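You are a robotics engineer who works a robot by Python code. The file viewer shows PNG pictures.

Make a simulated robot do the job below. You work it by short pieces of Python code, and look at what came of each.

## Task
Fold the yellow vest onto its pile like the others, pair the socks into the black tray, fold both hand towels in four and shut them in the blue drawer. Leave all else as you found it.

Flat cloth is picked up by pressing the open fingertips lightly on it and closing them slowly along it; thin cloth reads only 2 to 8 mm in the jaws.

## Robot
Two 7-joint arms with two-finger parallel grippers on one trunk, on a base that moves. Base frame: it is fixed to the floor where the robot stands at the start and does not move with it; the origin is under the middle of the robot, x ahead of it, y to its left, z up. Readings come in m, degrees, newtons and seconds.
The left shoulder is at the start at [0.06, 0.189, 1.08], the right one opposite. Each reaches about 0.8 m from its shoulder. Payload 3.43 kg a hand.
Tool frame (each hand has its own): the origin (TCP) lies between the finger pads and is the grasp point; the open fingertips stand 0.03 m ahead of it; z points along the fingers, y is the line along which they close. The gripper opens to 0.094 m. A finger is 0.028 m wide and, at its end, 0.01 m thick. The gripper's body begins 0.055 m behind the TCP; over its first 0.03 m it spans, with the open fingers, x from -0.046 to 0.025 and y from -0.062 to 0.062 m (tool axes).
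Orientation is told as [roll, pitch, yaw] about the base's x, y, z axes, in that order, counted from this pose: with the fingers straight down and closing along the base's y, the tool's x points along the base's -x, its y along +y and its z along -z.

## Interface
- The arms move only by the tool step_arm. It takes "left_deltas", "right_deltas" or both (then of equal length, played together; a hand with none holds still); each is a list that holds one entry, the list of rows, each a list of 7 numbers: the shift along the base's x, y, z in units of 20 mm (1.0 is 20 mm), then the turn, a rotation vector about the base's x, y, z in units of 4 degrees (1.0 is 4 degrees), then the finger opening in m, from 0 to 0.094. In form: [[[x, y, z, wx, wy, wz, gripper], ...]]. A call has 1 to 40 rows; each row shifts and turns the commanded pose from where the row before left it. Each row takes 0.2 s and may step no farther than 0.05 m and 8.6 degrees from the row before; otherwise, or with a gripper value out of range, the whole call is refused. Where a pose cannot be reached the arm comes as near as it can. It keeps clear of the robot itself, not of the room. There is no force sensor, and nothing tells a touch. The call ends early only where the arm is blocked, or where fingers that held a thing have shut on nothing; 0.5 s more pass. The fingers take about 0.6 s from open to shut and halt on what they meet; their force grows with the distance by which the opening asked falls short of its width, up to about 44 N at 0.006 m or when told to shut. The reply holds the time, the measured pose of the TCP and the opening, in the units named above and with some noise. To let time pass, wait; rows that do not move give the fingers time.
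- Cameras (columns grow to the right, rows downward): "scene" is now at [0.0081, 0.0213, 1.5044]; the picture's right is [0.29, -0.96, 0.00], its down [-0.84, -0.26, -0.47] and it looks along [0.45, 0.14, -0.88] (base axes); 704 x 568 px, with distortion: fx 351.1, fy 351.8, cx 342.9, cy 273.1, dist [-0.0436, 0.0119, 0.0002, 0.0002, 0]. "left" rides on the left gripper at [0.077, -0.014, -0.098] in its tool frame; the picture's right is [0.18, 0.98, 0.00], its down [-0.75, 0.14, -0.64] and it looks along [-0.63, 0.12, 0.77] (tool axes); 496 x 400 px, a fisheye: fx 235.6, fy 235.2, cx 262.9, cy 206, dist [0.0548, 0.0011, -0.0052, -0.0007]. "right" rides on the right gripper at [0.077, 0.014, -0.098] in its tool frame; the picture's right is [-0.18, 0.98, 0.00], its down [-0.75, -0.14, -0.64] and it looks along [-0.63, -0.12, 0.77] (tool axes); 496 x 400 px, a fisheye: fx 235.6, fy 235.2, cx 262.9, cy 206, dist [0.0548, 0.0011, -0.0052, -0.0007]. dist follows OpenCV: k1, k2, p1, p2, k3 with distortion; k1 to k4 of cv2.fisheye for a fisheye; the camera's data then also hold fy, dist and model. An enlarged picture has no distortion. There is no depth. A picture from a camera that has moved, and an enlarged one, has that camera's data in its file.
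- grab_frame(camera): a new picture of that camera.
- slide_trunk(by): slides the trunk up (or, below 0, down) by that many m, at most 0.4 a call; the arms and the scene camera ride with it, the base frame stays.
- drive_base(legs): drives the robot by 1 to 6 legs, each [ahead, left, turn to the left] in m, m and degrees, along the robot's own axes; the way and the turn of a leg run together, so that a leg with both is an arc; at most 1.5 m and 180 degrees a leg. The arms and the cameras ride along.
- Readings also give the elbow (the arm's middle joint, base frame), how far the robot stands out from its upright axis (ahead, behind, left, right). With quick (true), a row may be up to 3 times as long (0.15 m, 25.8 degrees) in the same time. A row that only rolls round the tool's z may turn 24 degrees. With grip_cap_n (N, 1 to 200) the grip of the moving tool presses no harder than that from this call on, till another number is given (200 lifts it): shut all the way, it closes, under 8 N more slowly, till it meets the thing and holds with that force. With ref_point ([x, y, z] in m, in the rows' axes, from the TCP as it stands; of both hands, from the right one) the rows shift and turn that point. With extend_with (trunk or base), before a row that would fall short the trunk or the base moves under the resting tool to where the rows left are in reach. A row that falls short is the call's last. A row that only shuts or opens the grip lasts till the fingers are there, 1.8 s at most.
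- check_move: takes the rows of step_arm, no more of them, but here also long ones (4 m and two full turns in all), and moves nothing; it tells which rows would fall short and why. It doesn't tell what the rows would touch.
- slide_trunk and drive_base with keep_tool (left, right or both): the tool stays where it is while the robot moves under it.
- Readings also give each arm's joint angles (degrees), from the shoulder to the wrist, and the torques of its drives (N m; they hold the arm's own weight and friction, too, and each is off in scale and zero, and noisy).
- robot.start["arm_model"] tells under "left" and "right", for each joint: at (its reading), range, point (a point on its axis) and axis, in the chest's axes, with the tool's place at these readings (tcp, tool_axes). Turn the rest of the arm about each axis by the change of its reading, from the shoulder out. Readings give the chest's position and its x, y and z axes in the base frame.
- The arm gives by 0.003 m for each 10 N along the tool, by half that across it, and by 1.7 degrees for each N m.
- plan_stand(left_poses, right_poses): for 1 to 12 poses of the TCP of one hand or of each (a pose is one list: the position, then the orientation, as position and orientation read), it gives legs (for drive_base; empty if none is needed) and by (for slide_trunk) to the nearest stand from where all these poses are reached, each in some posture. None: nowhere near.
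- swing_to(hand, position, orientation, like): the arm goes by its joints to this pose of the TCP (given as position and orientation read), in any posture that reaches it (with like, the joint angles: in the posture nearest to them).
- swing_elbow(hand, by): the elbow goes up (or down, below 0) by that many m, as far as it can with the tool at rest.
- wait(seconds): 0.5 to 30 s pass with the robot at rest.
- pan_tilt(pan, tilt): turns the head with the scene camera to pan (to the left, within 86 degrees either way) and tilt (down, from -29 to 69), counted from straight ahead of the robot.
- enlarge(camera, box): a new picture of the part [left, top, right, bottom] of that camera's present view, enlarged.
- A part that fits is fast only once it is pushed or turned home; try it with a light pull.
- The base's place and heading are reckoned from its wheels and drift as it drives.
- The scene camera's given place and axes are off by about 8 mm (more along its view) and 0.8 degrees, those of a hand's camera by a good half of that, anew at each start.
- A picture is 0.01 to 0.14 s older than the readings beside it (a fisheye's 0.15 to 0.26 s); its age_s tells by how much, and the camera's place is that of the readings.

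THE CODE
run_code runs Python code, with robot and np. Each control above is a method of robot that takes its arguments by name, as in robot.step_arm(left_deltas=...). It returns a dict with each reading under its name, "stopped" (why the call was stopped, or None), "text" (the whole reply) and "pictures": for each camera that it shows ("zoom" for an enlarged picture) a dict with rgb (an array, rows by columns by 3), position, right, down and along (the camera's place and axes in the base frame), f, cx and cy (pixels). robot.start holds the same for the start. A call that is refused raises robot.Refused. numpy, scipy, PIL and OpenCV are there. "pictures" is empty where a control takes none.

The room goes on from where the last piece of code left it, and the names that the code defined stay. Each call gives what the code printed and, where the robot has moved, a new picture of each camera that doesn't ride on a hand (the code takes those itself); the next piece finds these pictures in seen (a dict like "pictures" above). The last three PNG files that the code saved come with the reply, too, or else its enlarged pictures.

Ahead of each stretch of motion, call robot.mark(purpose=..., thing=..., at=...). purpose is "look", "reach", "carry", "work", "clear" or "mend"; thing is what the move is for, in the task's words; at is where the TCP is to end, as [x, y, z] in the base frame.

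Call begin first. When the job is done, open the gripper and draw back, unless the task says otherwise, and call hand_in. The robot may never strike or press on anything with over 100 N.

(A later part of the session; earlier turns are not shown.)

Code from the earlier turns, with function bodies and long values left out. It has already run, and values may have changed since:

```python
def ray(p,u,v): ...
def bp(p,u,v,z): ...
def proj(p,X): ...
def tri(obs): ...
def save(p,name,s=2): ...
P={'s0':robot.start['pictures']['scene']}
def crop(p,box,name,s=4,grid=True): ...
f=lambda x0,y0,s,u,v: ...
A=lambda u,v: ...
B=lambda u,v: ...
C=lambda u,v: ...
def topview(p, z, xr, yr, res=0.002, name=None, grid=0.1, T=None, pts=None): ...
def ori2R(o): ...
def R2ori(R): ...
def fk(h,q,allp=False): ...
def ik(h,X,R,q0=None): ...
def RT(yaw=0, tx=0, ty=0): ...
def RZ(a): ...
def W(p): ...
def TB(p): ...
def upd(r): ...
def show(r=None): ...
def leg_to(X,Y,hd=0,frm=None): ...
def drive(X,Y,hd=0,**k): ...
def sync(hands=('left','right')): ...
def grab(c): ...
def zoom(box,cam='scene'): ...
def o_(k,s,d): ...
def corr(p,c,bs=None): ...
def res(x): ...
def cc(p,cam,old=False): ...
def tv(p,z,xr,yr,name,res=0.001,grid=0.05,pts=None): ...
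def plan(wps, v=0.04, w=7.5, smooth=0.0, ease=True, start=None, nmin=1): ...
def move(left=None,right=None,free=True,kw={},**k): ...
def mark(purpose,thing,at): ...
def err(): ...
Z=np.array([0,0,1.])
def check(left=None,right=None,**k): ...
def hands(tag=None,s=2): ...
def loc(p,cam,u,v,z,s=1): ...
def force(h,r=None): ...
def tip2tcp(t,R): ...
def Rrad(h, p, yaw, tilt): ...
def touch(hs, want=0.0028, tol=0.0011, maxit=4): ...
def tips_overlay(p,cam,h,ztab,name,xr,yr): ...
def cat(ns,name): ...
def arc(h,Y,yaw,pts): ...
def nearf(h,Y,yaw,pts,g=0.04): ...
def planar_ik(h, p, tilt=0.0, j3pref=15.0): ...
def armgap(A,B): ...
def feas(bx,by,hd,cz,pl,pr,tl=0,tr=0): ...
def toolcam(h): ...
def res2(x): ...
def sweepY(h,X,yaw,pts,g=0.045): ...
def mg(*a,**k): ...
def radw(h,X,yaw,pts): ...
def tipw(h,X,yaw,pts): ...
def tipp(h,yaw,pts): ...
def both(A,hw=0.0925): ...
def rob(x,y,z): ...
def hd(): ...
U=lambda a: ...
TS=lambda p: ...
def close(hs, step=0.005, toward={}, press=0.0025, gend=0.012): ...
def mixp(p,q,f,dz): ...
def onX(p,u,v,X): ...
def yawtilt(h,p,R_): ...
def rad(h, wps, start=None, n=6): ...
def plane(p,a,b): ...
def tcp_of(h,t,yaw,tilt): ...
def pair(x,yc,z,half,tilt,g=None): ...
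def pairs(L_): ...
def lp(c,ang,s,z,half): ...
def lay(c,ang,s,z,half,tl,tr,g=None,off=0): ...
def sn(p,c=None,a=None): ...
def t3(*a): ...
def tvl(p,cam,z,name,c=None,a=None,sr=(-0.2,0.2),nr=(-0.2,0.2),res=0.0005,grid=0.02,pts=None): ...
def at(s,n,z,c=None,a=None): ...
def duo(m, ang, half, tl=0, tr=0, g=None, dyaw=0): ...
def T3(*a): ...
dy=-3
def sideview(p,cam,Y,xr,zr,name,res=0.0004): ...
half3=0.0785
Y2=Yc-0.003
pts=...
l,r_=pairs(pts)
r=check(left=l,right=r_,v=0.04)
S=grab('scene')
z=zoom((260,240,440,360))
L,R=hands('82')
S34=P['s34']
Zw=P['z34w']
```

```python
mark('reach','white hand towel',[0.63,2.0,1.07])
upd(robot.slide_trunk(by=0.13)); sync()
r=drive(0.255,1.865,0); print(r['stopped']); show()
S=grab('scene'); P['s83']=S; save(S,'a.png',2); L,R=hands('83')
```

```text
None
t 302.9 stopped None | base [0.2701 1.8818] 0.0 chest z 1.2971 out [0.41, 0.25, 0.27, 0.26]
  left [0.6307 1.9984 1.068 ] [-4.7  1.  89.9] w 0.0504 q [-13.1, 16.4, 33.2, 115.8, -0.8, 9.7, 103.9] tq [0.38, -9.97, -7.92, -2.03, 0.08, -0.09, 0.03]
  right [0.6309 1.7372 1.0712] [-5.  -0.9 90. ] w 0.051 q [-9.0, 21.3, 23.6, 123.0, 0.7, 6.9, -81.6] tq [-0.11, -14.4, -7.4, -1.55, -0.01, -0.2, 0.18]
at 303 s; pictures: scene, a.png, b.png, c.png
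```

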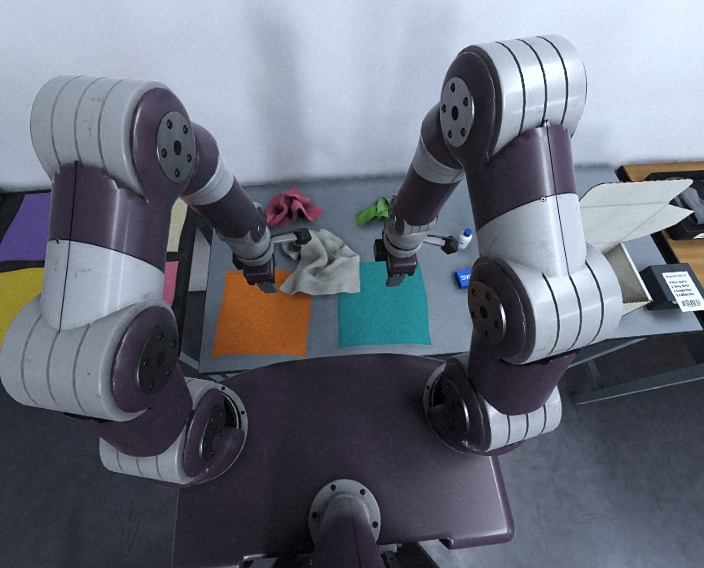

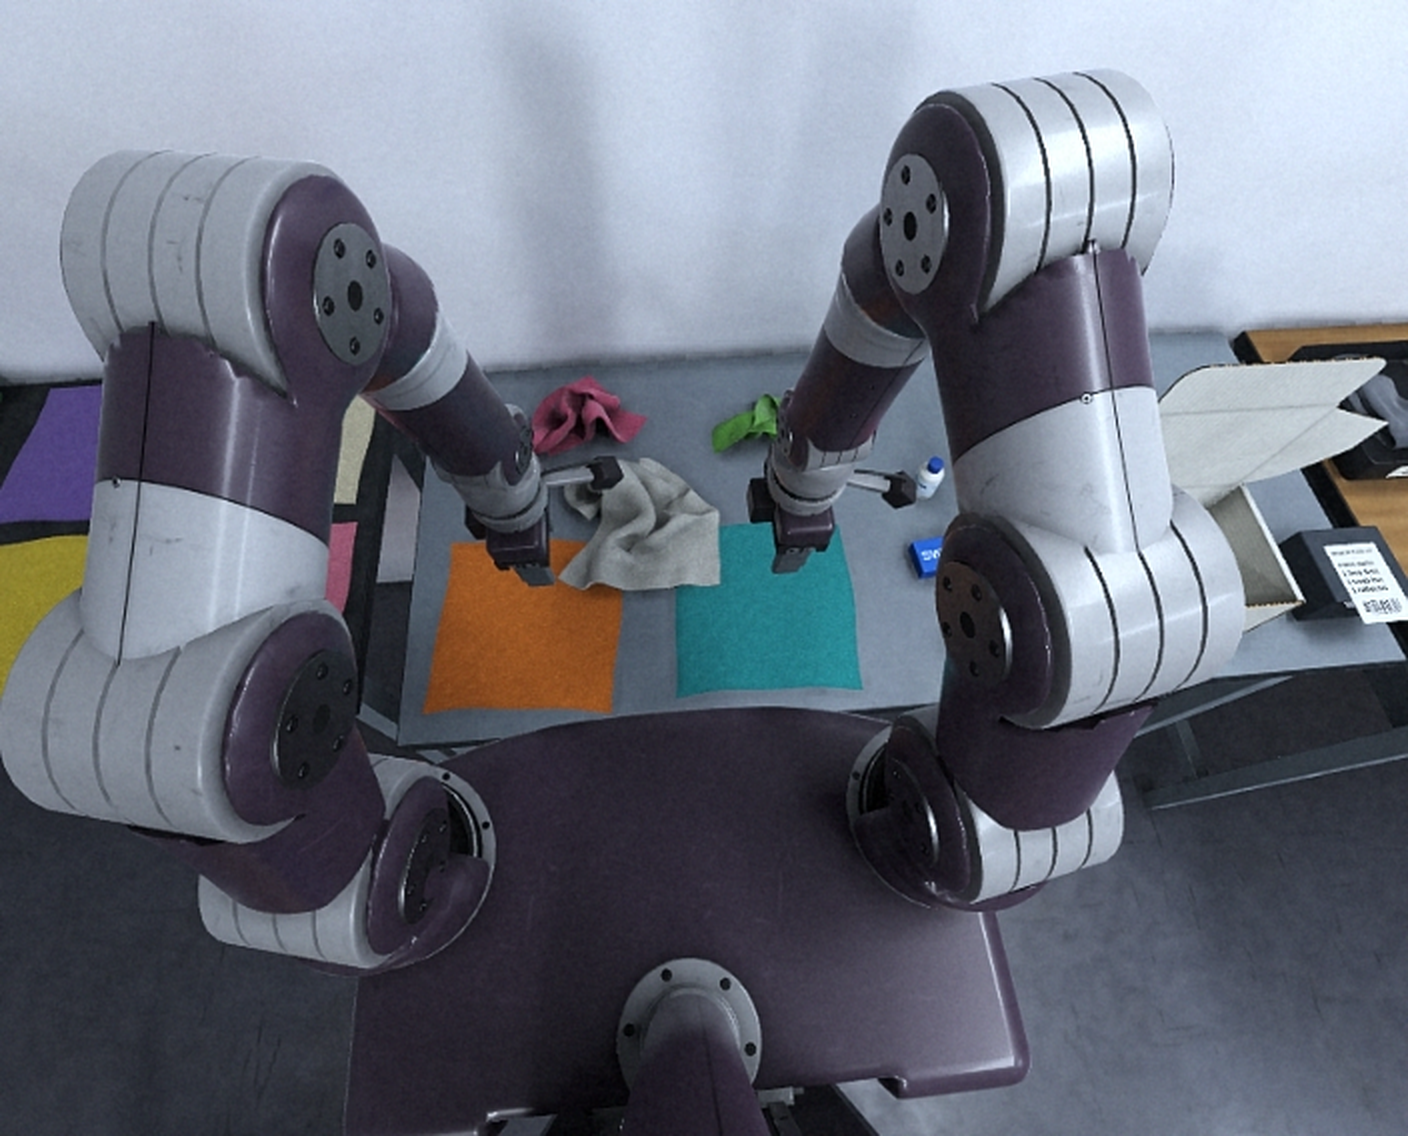

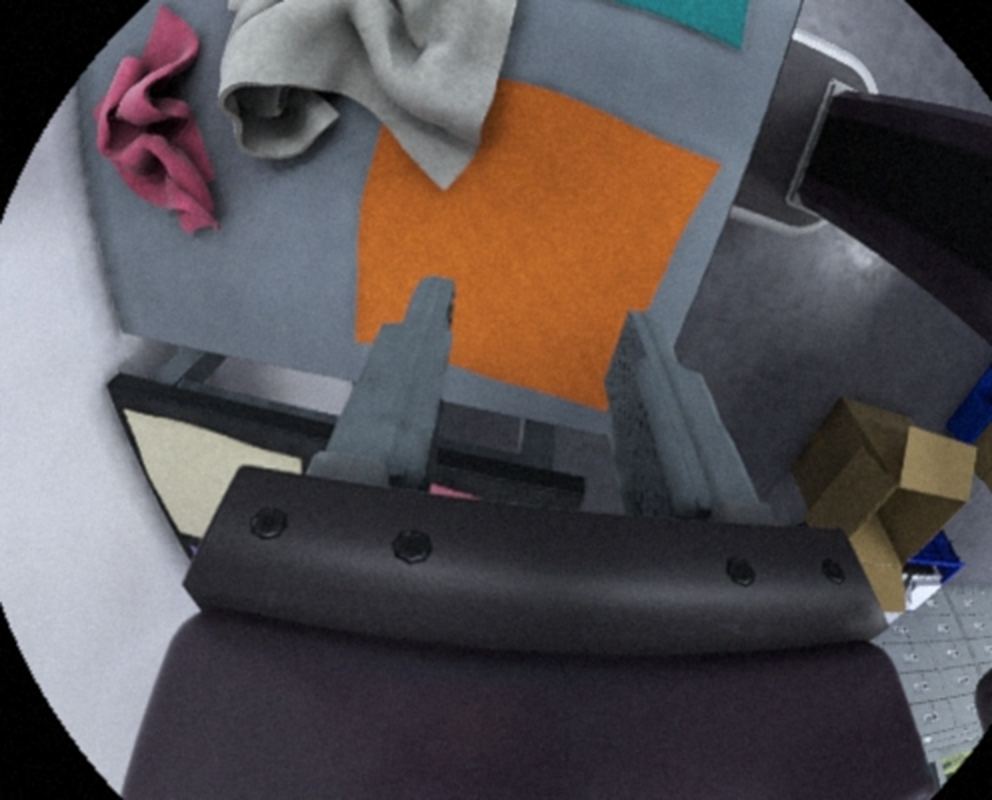

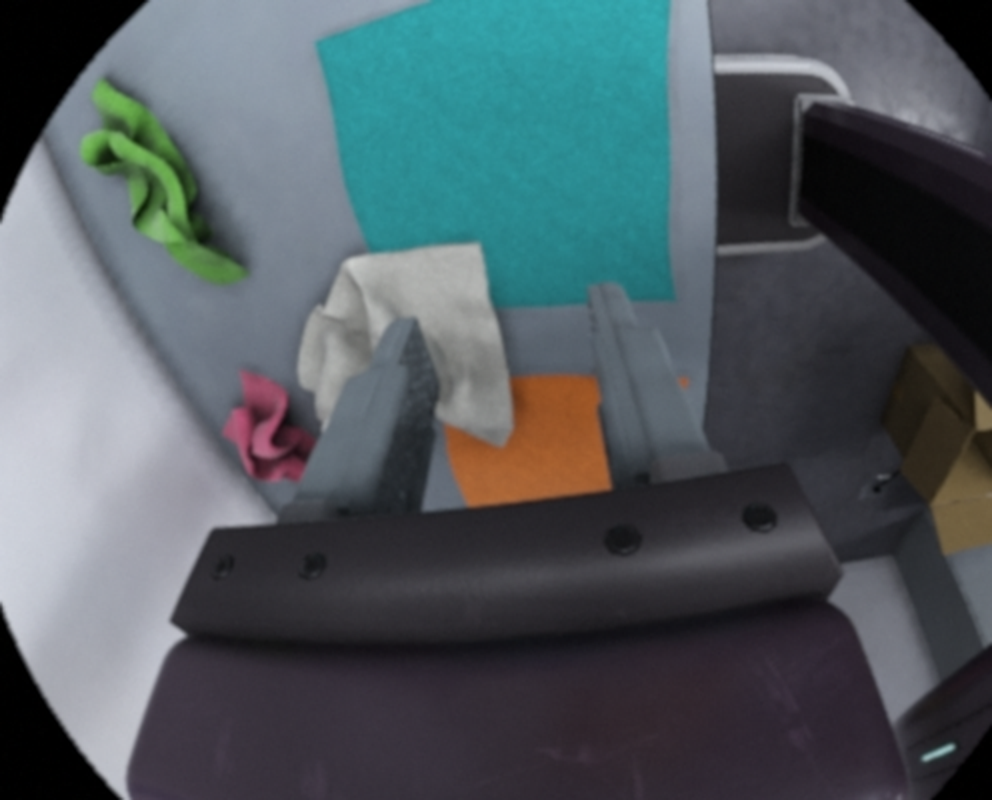

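```python
z=zoom((262,212,382,312)); P['z83']=z; save(z,'a.png',1.8)
zl=zoom((95,0,275,120),'left'); P['zl83']=zl; save(zl,'b.png',2)
zr=zoom((135,105,285,235),'right'); P['zr83']=zr; save(zr,'c.png',2)
```

```text
at 303 s; pictures: a.png, b.png, c.png
```

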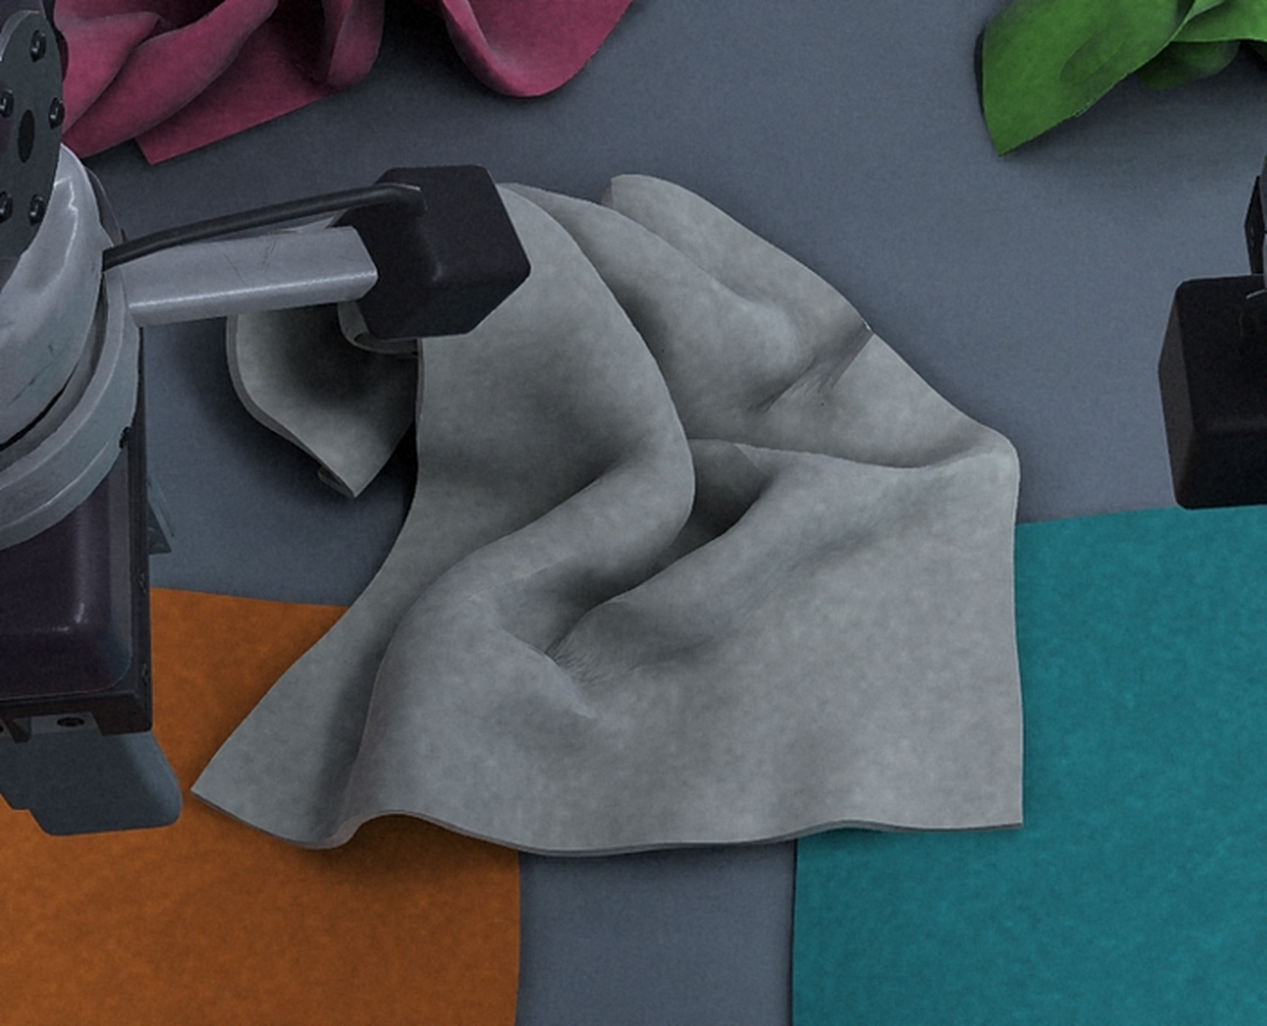

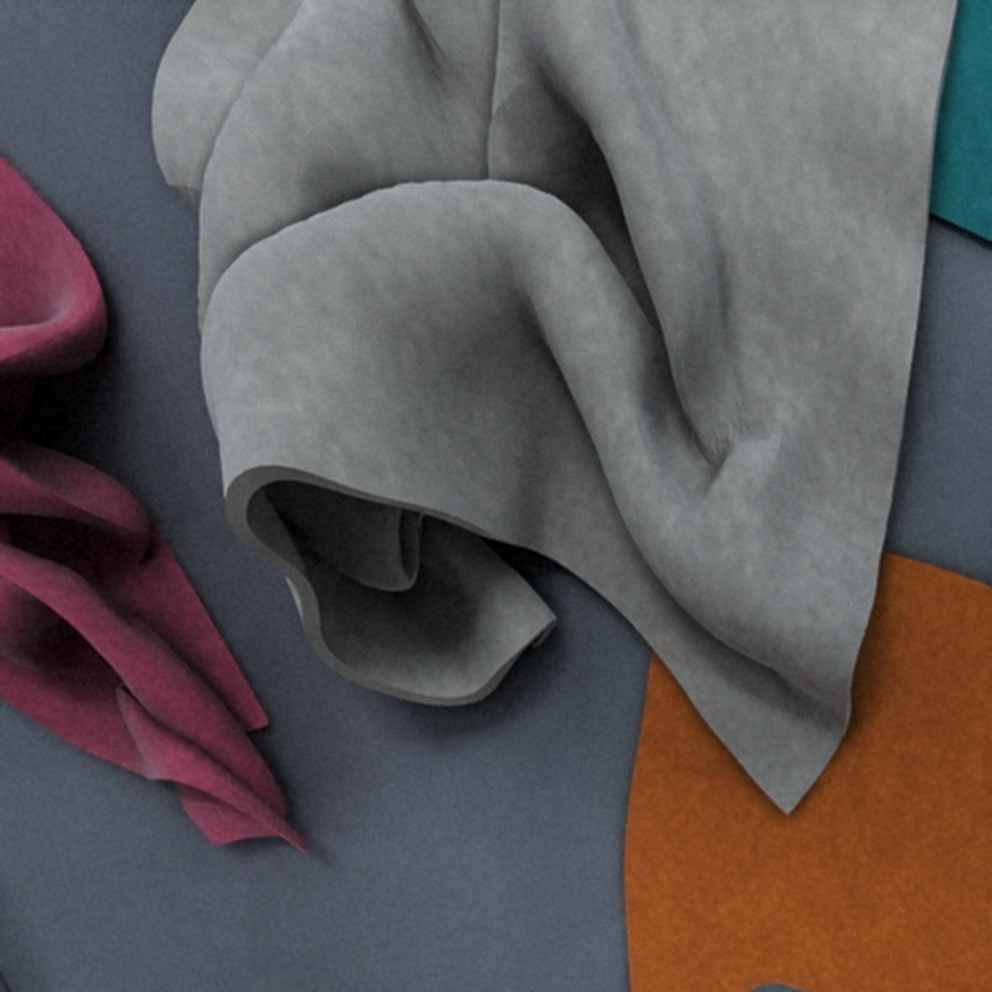

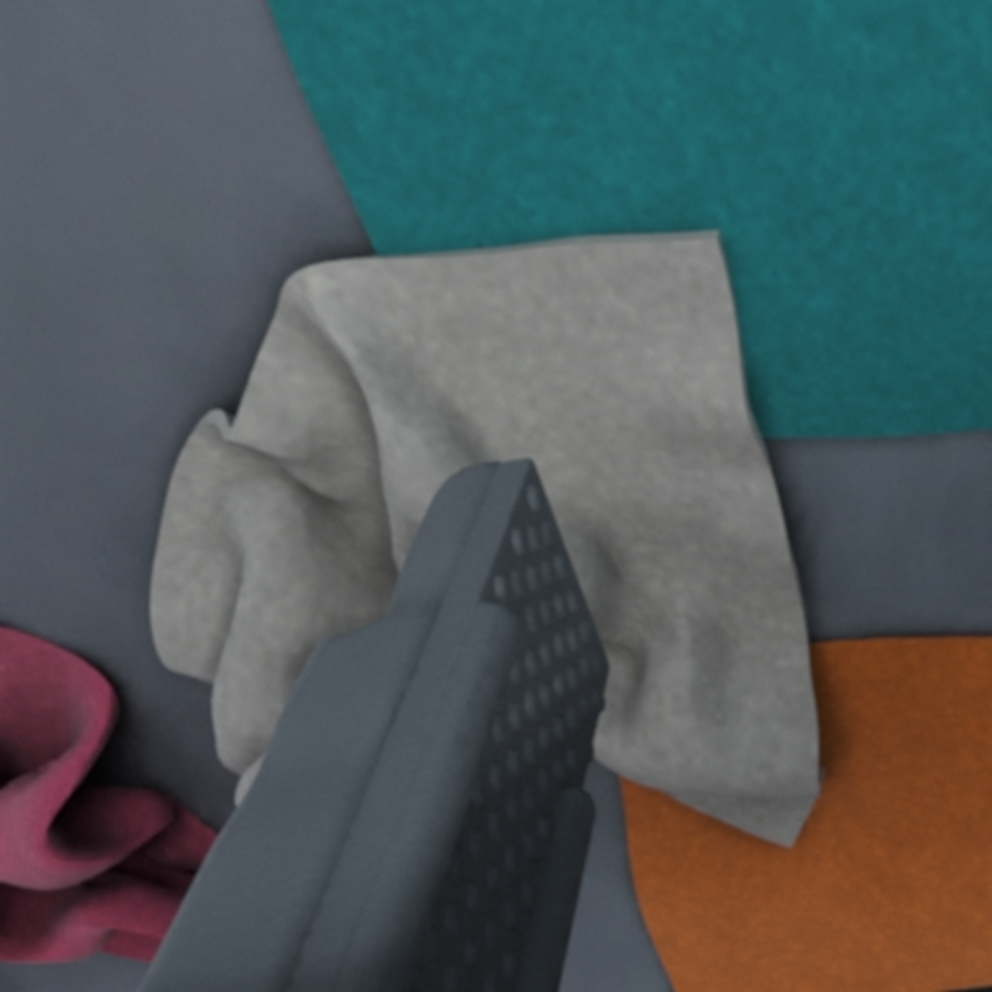

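```python
zs=(z,'scene'); zL=(zl,'left'); zR=(zr,'right')
print('A',T3((*zs,192,792,1.8),(*zL,787,813,2),(*zR,792,846,2)))
print('A old',T3((*zs,192,792,1.8),(Zw,'scene',216,487,1.6)))
print('B',T3((*zs,1022,823,1.8),(*zR,719,232,2)))
print('B old',T3((*zs,1022,823,1.8),(Zw,'scene',502,640,1.6)))
print('ridge front',T3((*zs,380,812,1.8),(*zL,853,690,2),(*zR,820,790,2)))
print('kink',T3((*zs,550,655,1.8),(*zL,718,462,2)))
print('corner C',T3((*zs,355,495,1.8),(*zL,556,622,2)))
print('orange FR',T3((S,'scene',611,713,2),(L,'left',720,165,2),(R,'right',690,380,2)))
print('teal FL',T3((S,'scene',678,696,2),(L,'left',741,49,2),(R,'right',675,299,2)))
tv(cc(z,'scene'),0.808,(0.62,0.92),(1.74,2.08),'a.png',res=0.0004,grid=0.02)
tv(cc(zl,'left'),0.808,(0.62,0.92),(1.74,2.08),'b.png',res=0.0004,grid=0.02)
z2=zoom((272,268,322,304)); save(z2,'c.png',1.5)
```

```text
A (array([0.719, 2.018, 0.812]), array([0.004, 0.011, 0.007]))
A old (array([0.716, 2.015, 0.809]), array([0.006, 0.006]))
B (array([0.695, 1.786, 0.81 ]), array([0.002, 0.002]))
B old (array([0.691, 1.785, 0.809]), array([0.002, 0.002]))
ridge front (array([0.695, 1.965, 0.84 ]), array([0.006, 0.012, 0.007]))
kink (array([0.728, 1.918, 0.863]), array([0.007, 0.007]))
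corner C (array([0.737, 1.957, 0.944]), array([0.003, 0.003]))
orange FR (array([0.523, 1.951, 0.807]), array([0.004, 0.009, 0.006]))
teal FL (array([0.537, 1.864, 0.804]), array([0.006, 0.011, 0.007]))
at 303 s; pictures: a.png, b.png, c.png
```

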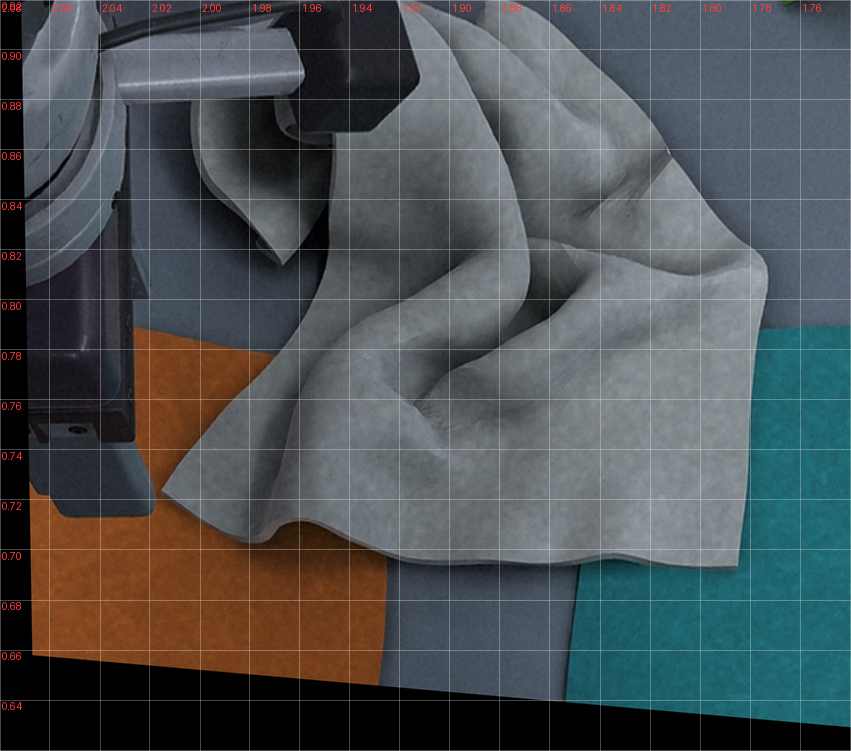

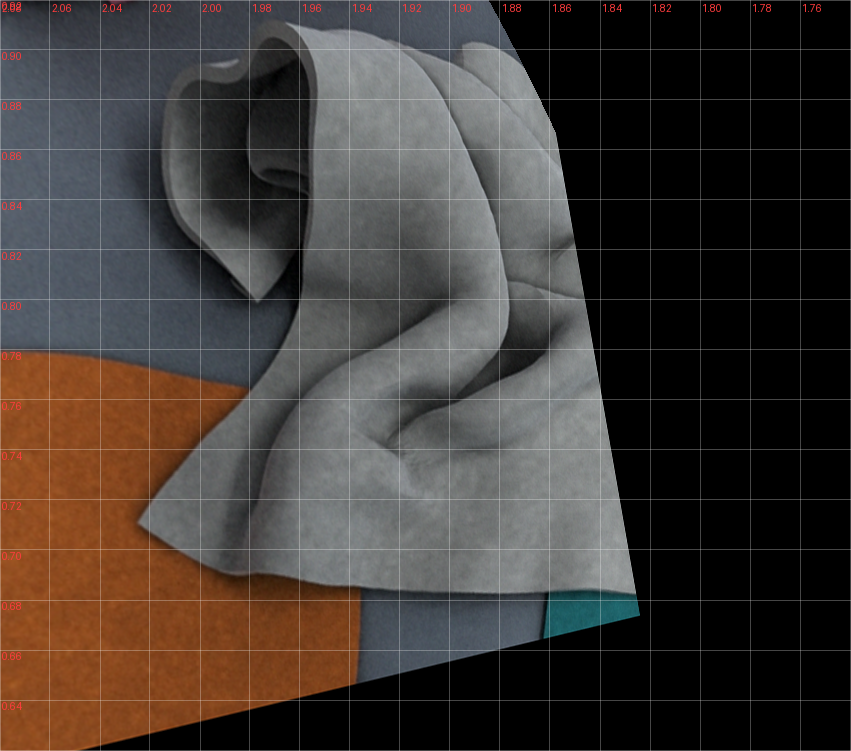

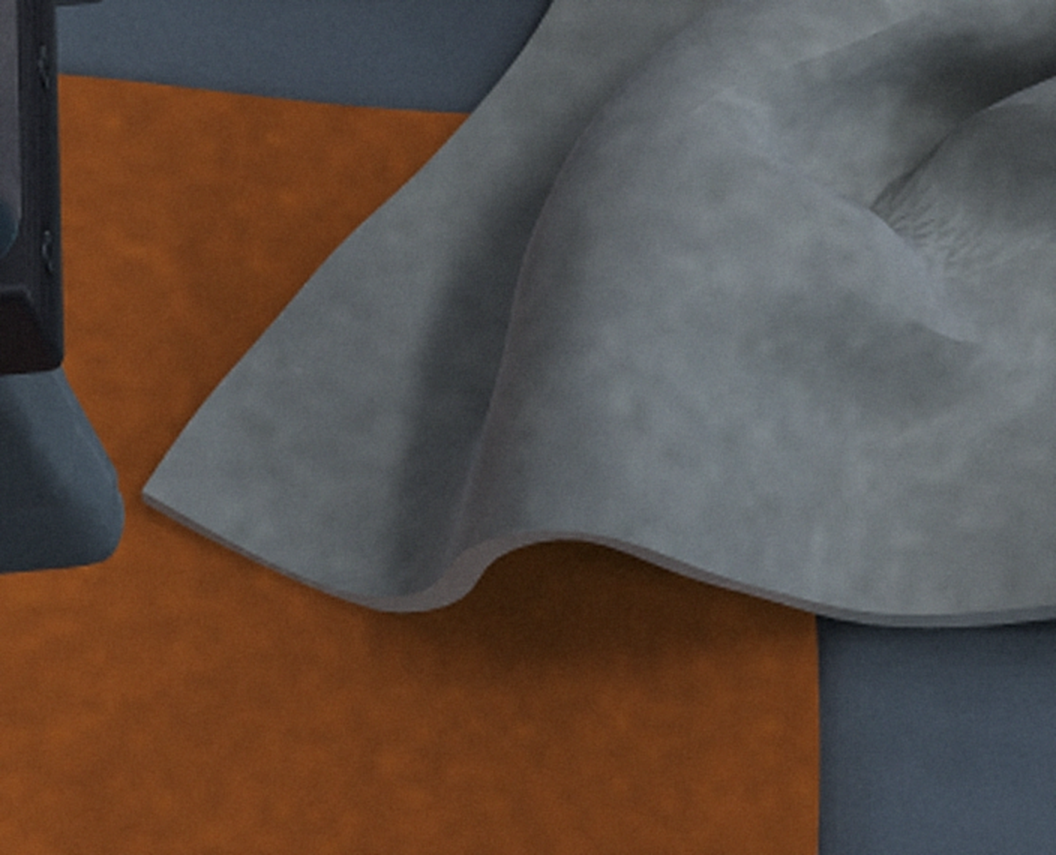

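```python
lw=rad('left',[([0.69,1.975,0.97],25,3,0.058),([0.706,1.968,0.895],0,0,0.06)])
r=check(left=lw,v=0.04)
if 'every row' in r['text']:
    mark('reach','white hand towel',[0.706,1.968,0.846])
    move(left=lw,v=0.04,smooth=0.5); show()
L=grab('left'); P['l84']=L; save(L,'b.png',2)
tips_overlay(L,'left','left',0.82,'c.png',0.09,0.11)
z=zoom((262,212,382,312)); P['z84']=z; save(z,'a.png',1.5)
```

```text
14 rows: every row is in reach
t 306.3 stopped None | base [0.2701 1.8818] 0.0 chest z 1.2972 out [0.49, 0.25, 0.27, 0.26]
  left [0.7058 1.9671 0.8949] [-0.1 -0.1  0.2] w 0.0594 q [-14.9, 56.8, 30.7, 79.7, 0.4, 12.6, 14.6] tq [0.09, -14.43, -8.18, -1.89, -0.02, 0.1, 0.07]
  right [0.6306 1.7368 1.0713] [-5.1 -0.9 90. ] w 0.051 q [-9.0, 21.2, 23.7, 123.1, 0.6, 6.8, -81.6] tq [-0.29, -13.34, -7.59, -2.05, 0.06, 0.04, 0.07]
at 306 s; pictures: scene, b.png, c.png, a.png
```

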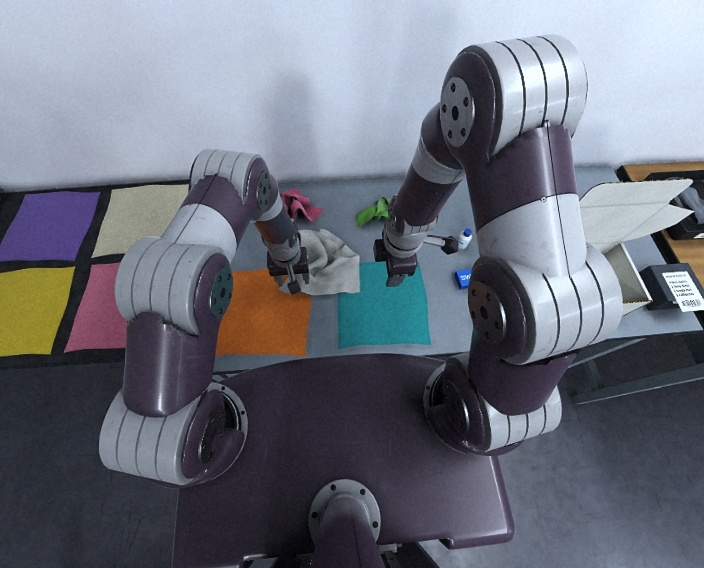

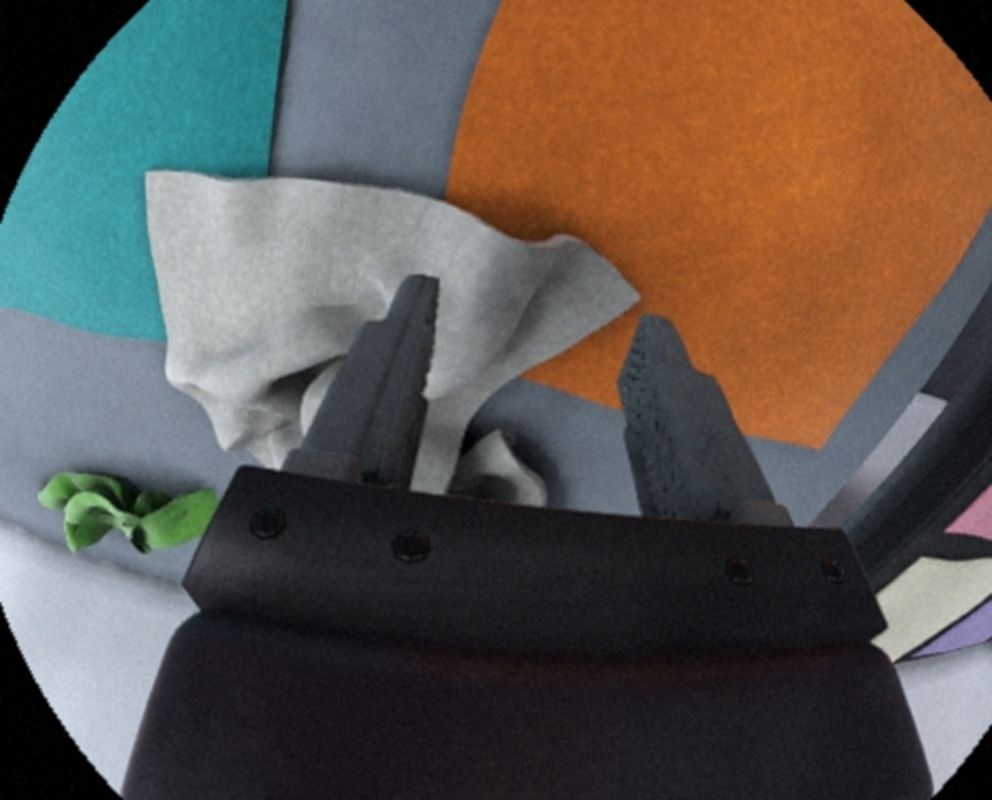

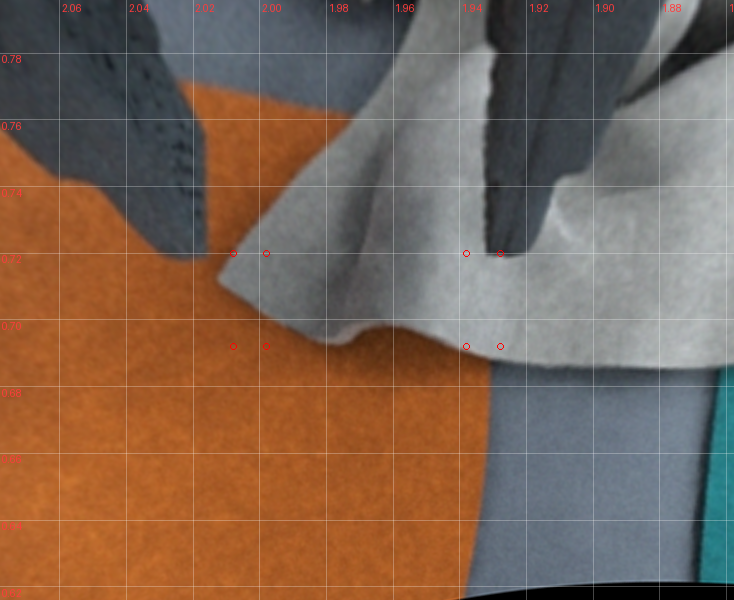

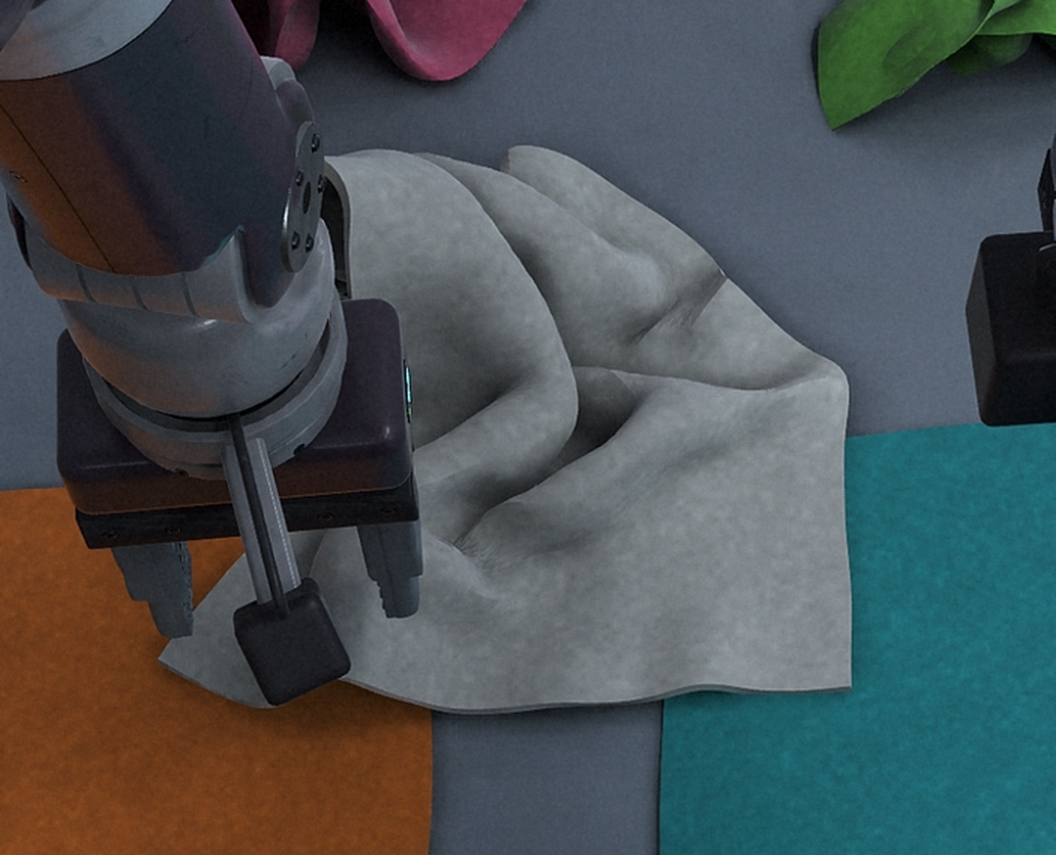

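```python
lw=rad('left',[([0.709,1.960,0.868],0,0,0.062),([0.709,1.960,0.8435],0,0,0.062)])
move(left=lw,v=0.02,free=False); print(err())
close(['left'],step=0.008,press=0.0)
L=grab('left'); P['l85']=L; save(L,'b.png',2)
z=zoom((262,212,382,312)); P['z85']=z; save(z,'a.png',1.5)
```

```text
{'left': array([-0.2, -1.1, -0.2]), 'right': array([-0.1, -0.5,  0. ])}
closed {'left': 0.0072} None {'left': array([-0.4, -1.3,  0.2]), 'right': array([-0.2, -0.5,  0. ])}
at 315 s; pictures: scene, b.png, a.png
```

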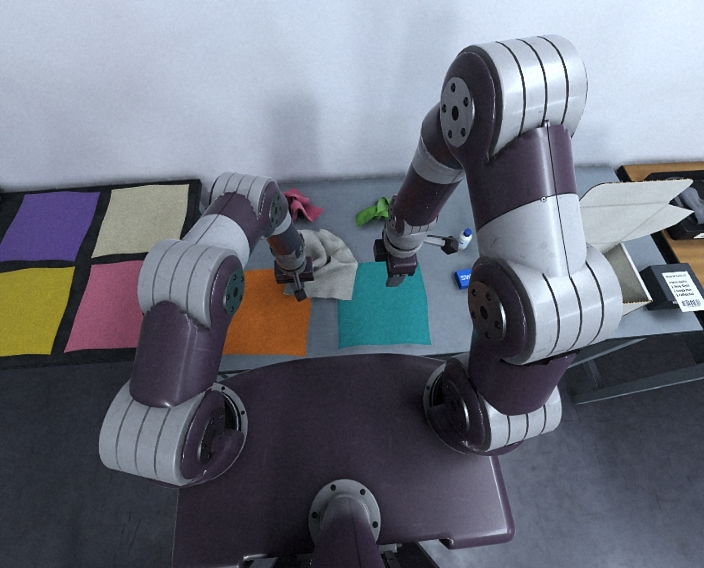

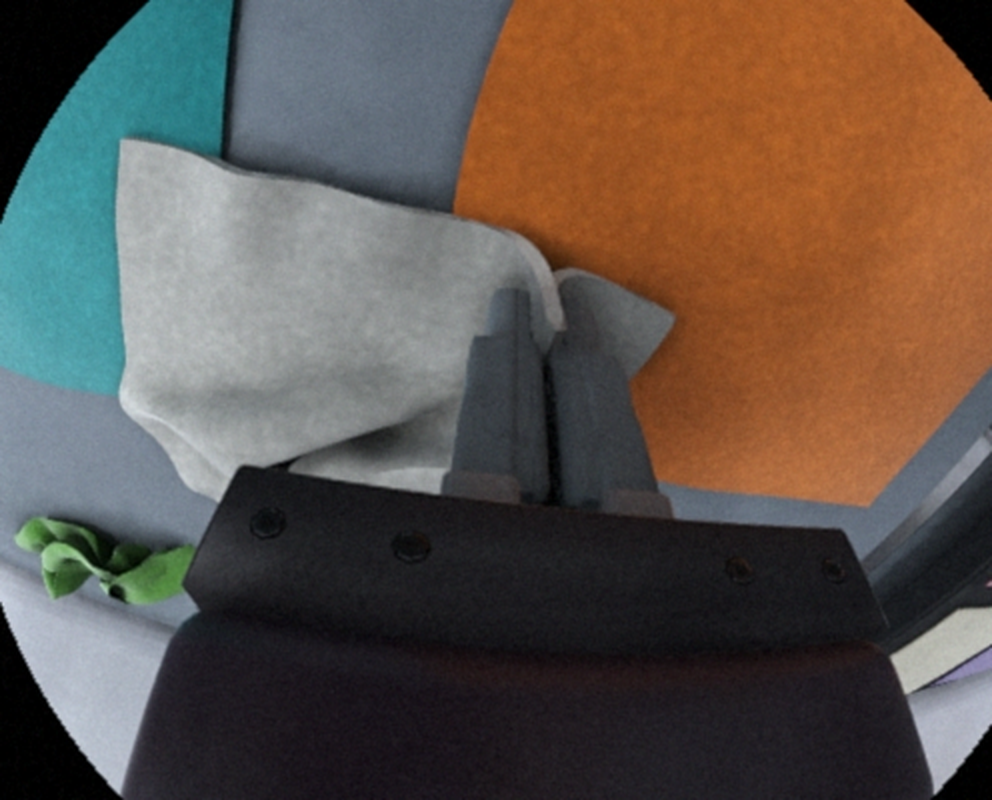

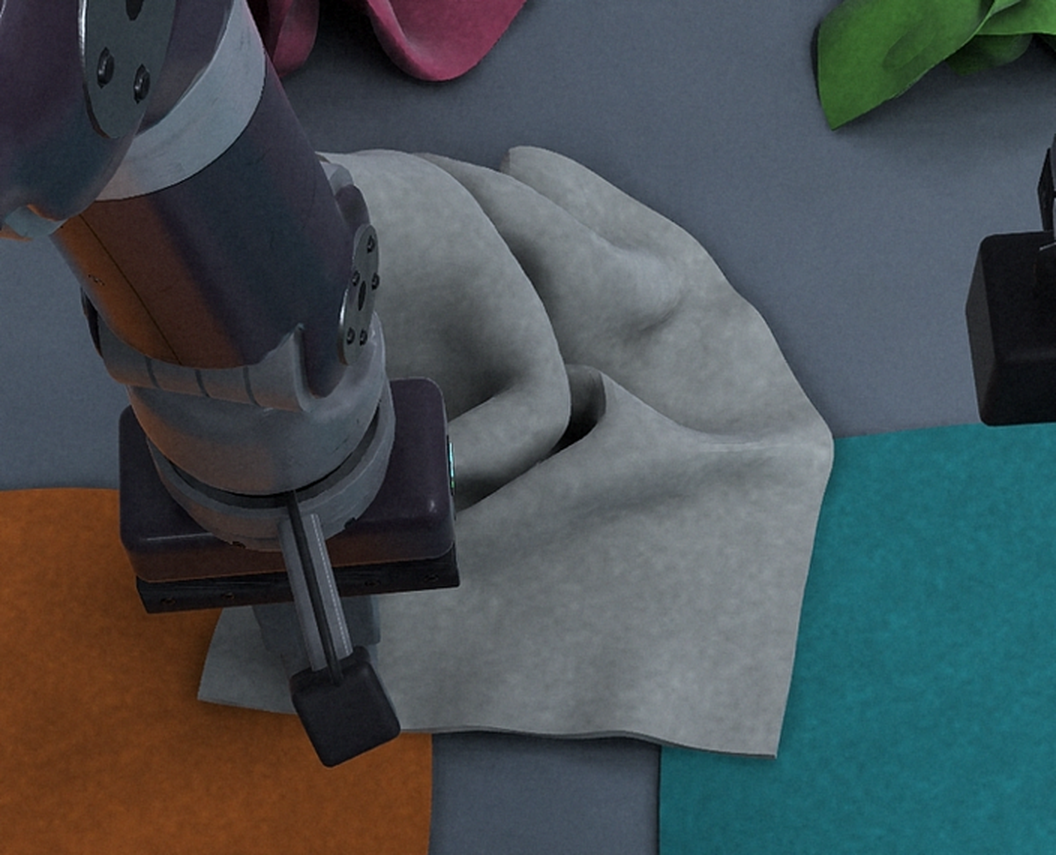

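```python
lw=rad('left',[([0.707,1.975,0.862],0,0,0),([0.700,2.018,0.868],0,0,0)])
rw=rad('right',[([0.655,1.79,0.99],90,4,0.05),([0.675,1.845,0.915],90,4,0.05)])
r=check(left=lw,right=rw,v=0.025)
if 'every row' in r['text']:
    mark('carry','white hand towel: corner off the lens cloth',[0.70,2.018,0.868])
    move(left=lw,right=rw,v=0.025,smooth=0.4); show()
L,R=hands('86')
z=zoom((262,212,392,322)); P['z86']=z; save(z,'a.png',1.5)
```

```text
10 rows: every row is in reach
t 317.9 stopped None | base [0.2701 1.8818] 0.0 chest z 1.2973 out [0.48, 0.25, 0.27, 0.28]
  left [0.6993 2.0189 0.8678] [-0.2 -0.3 -0.3] w 0.0072 q [-7.4, 59.6, 32.9, 78.7, 1.0, 8.3, 6.1] tq [0.68, -13.51, -8.28, -1.96, -0.06, 0.16, 0.09]
  right [0.6749 1.8452 0.9149] [-3.6 -1.7 89.8] w 0.051 q [-24.4, 54.4, 25.5, 92.4, 0.6, 3.6, -66.0] tq [0.08, -20.57, -8.04, -1.38, 0.04, -0.09, 0.05]
at 318 s; pictures: scene, b.png, c.png, a.png
```

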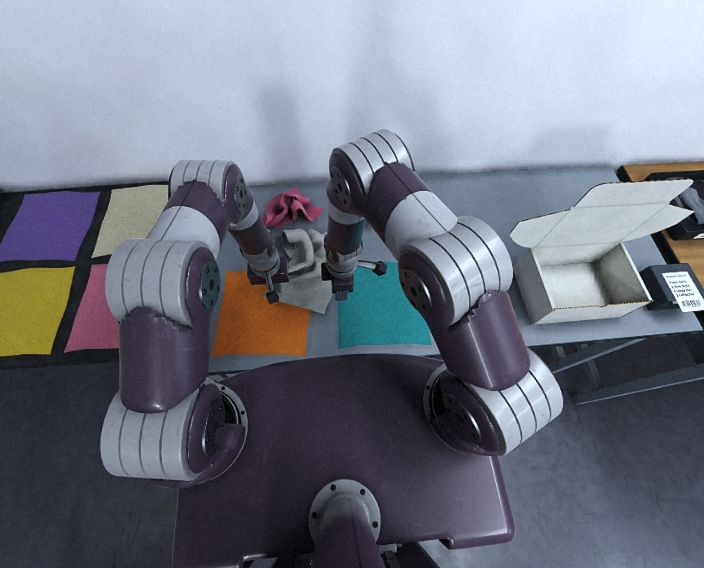

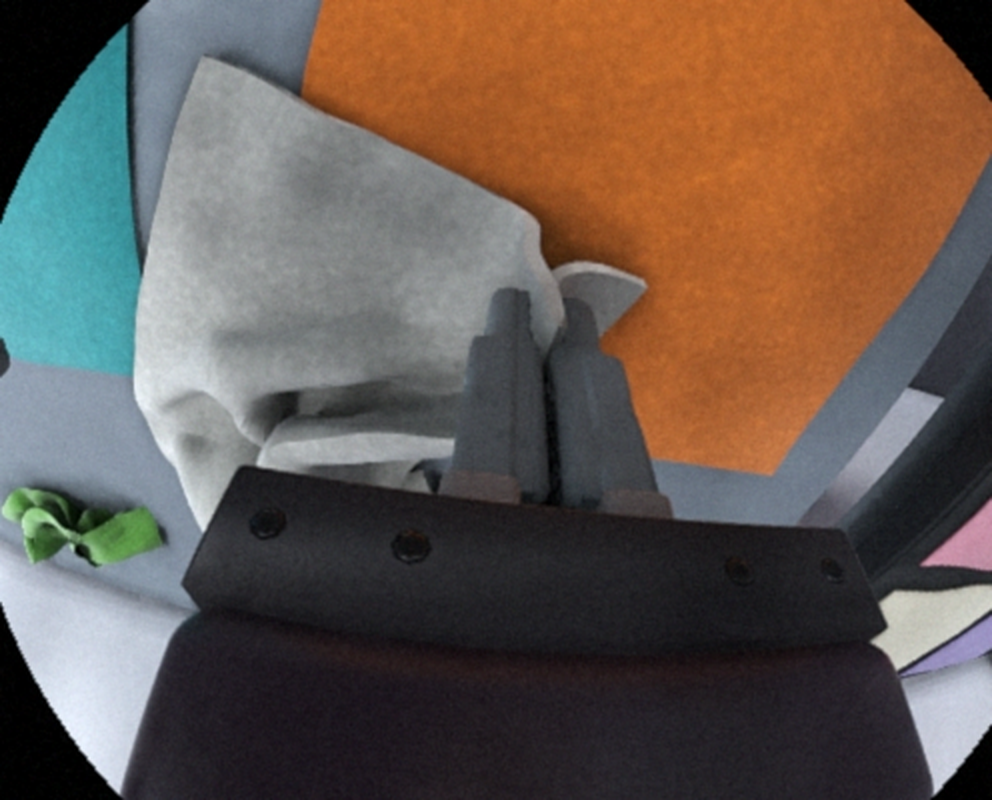

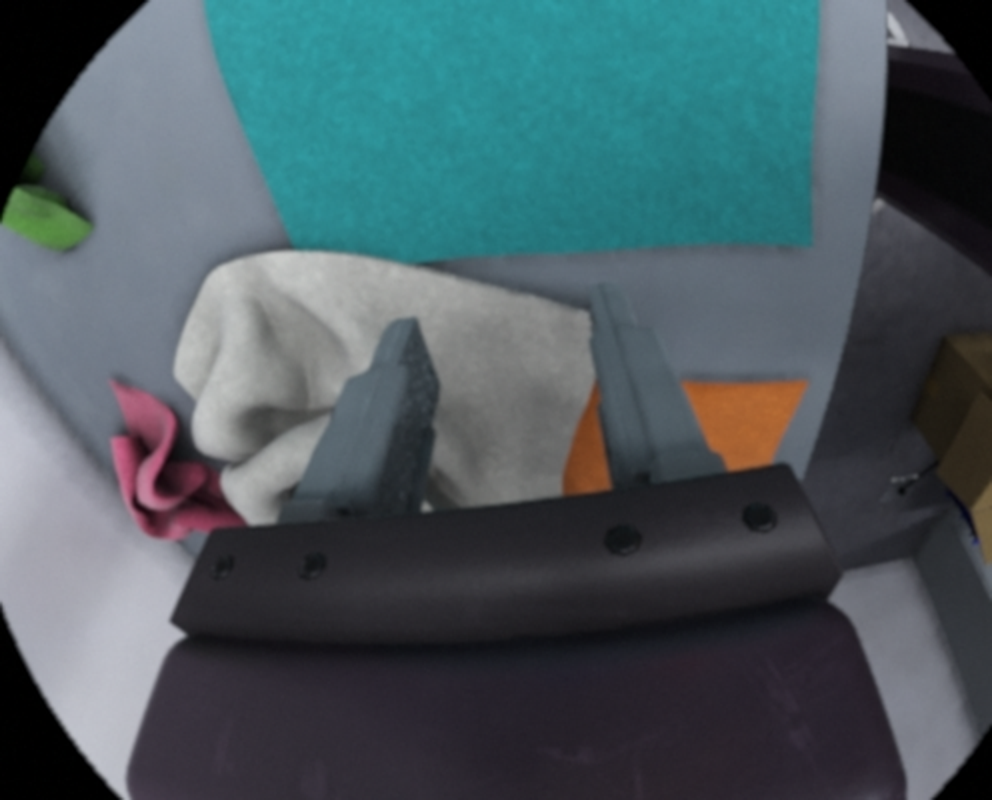

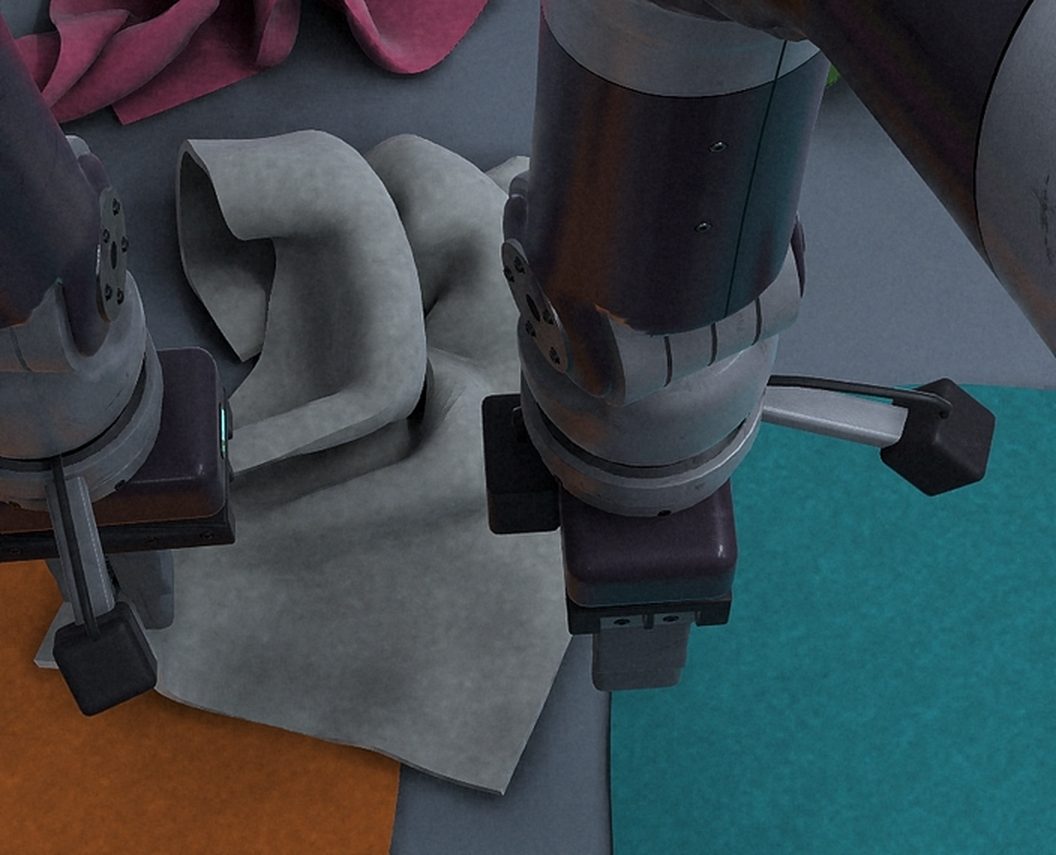

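```python
print('B',T3((z,'scene',504,793,1.5),(R,'right',590,311,2)), loc(z,'scene',504,793,0.805,1.5).round(3), loc(R,'right',590,311,0.805,2).round(3))
print('long',loc(z,'scene',570,635,0.807,1.5).round(3),loc(R,'right',430,264,0.807,2).round(3))
print('short',loc(z,'scene',370,748,0.808,1.5).round(3),loc(R,'right',597,378,0.806,2).round(3),loc(R,'right',565,480,0.81,2).round(3))
print('orange edge',loc(z,'scene',400,768,0.803,1.5).round(3),loc(R,'right',690,381,0.803,2).round(3),'teal edge',loc(R,'right',520,254,0.803,2).round(3))
Bc=loc(R,'right',590,311,0.805,2); av=-19
cB=Bc+U(av+90)*0.017+U(av)*0.016; cB[2]=0
rw=rad('right',[(cB+Z*0.865,90+av,2,0.046),(cB+Z*0.831,90+av,2,0.046)])
r=check(right=rw,v=0.02); print(cB)
pts=[cB+U(av+90)*a+U(av)*b for a in(-0.014,0.014) for b in (-0.033,-0.023,0.023,0.033)]
tv(cc(R,'right'),0.805,(0.58,0.78),(1.80,2.0),'c.png',res=0.0003,grid=0.02,pts=pts)
tv(cc(z,'scene'),0.805,(0.58,0.78),(1.80,2.0),'a.png',res=0.0003,grid=0.02,pts=pts)
```

```text
B (array([0.649, 1.894, 0.789]), array([0.005, 0.005])) [0.638 1.892 0.805] [0.652 1.888 0.805]
long [0.697 1.864 0.807] [0.723 1.85  0.807]
short [0.658 1.938 0.808] [0.653 1.93  0.806] [0.681 2.008 0.81 ]
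orange edge [0.652 1.928 0.803] [0.6   1.941 0.803] teal edge [0.681 1.854 0.803]
7 rows: every row is in reach
[0.6727 1.8993 0.    ]
at 318 s; pictures: scene, c.png, a.png
```

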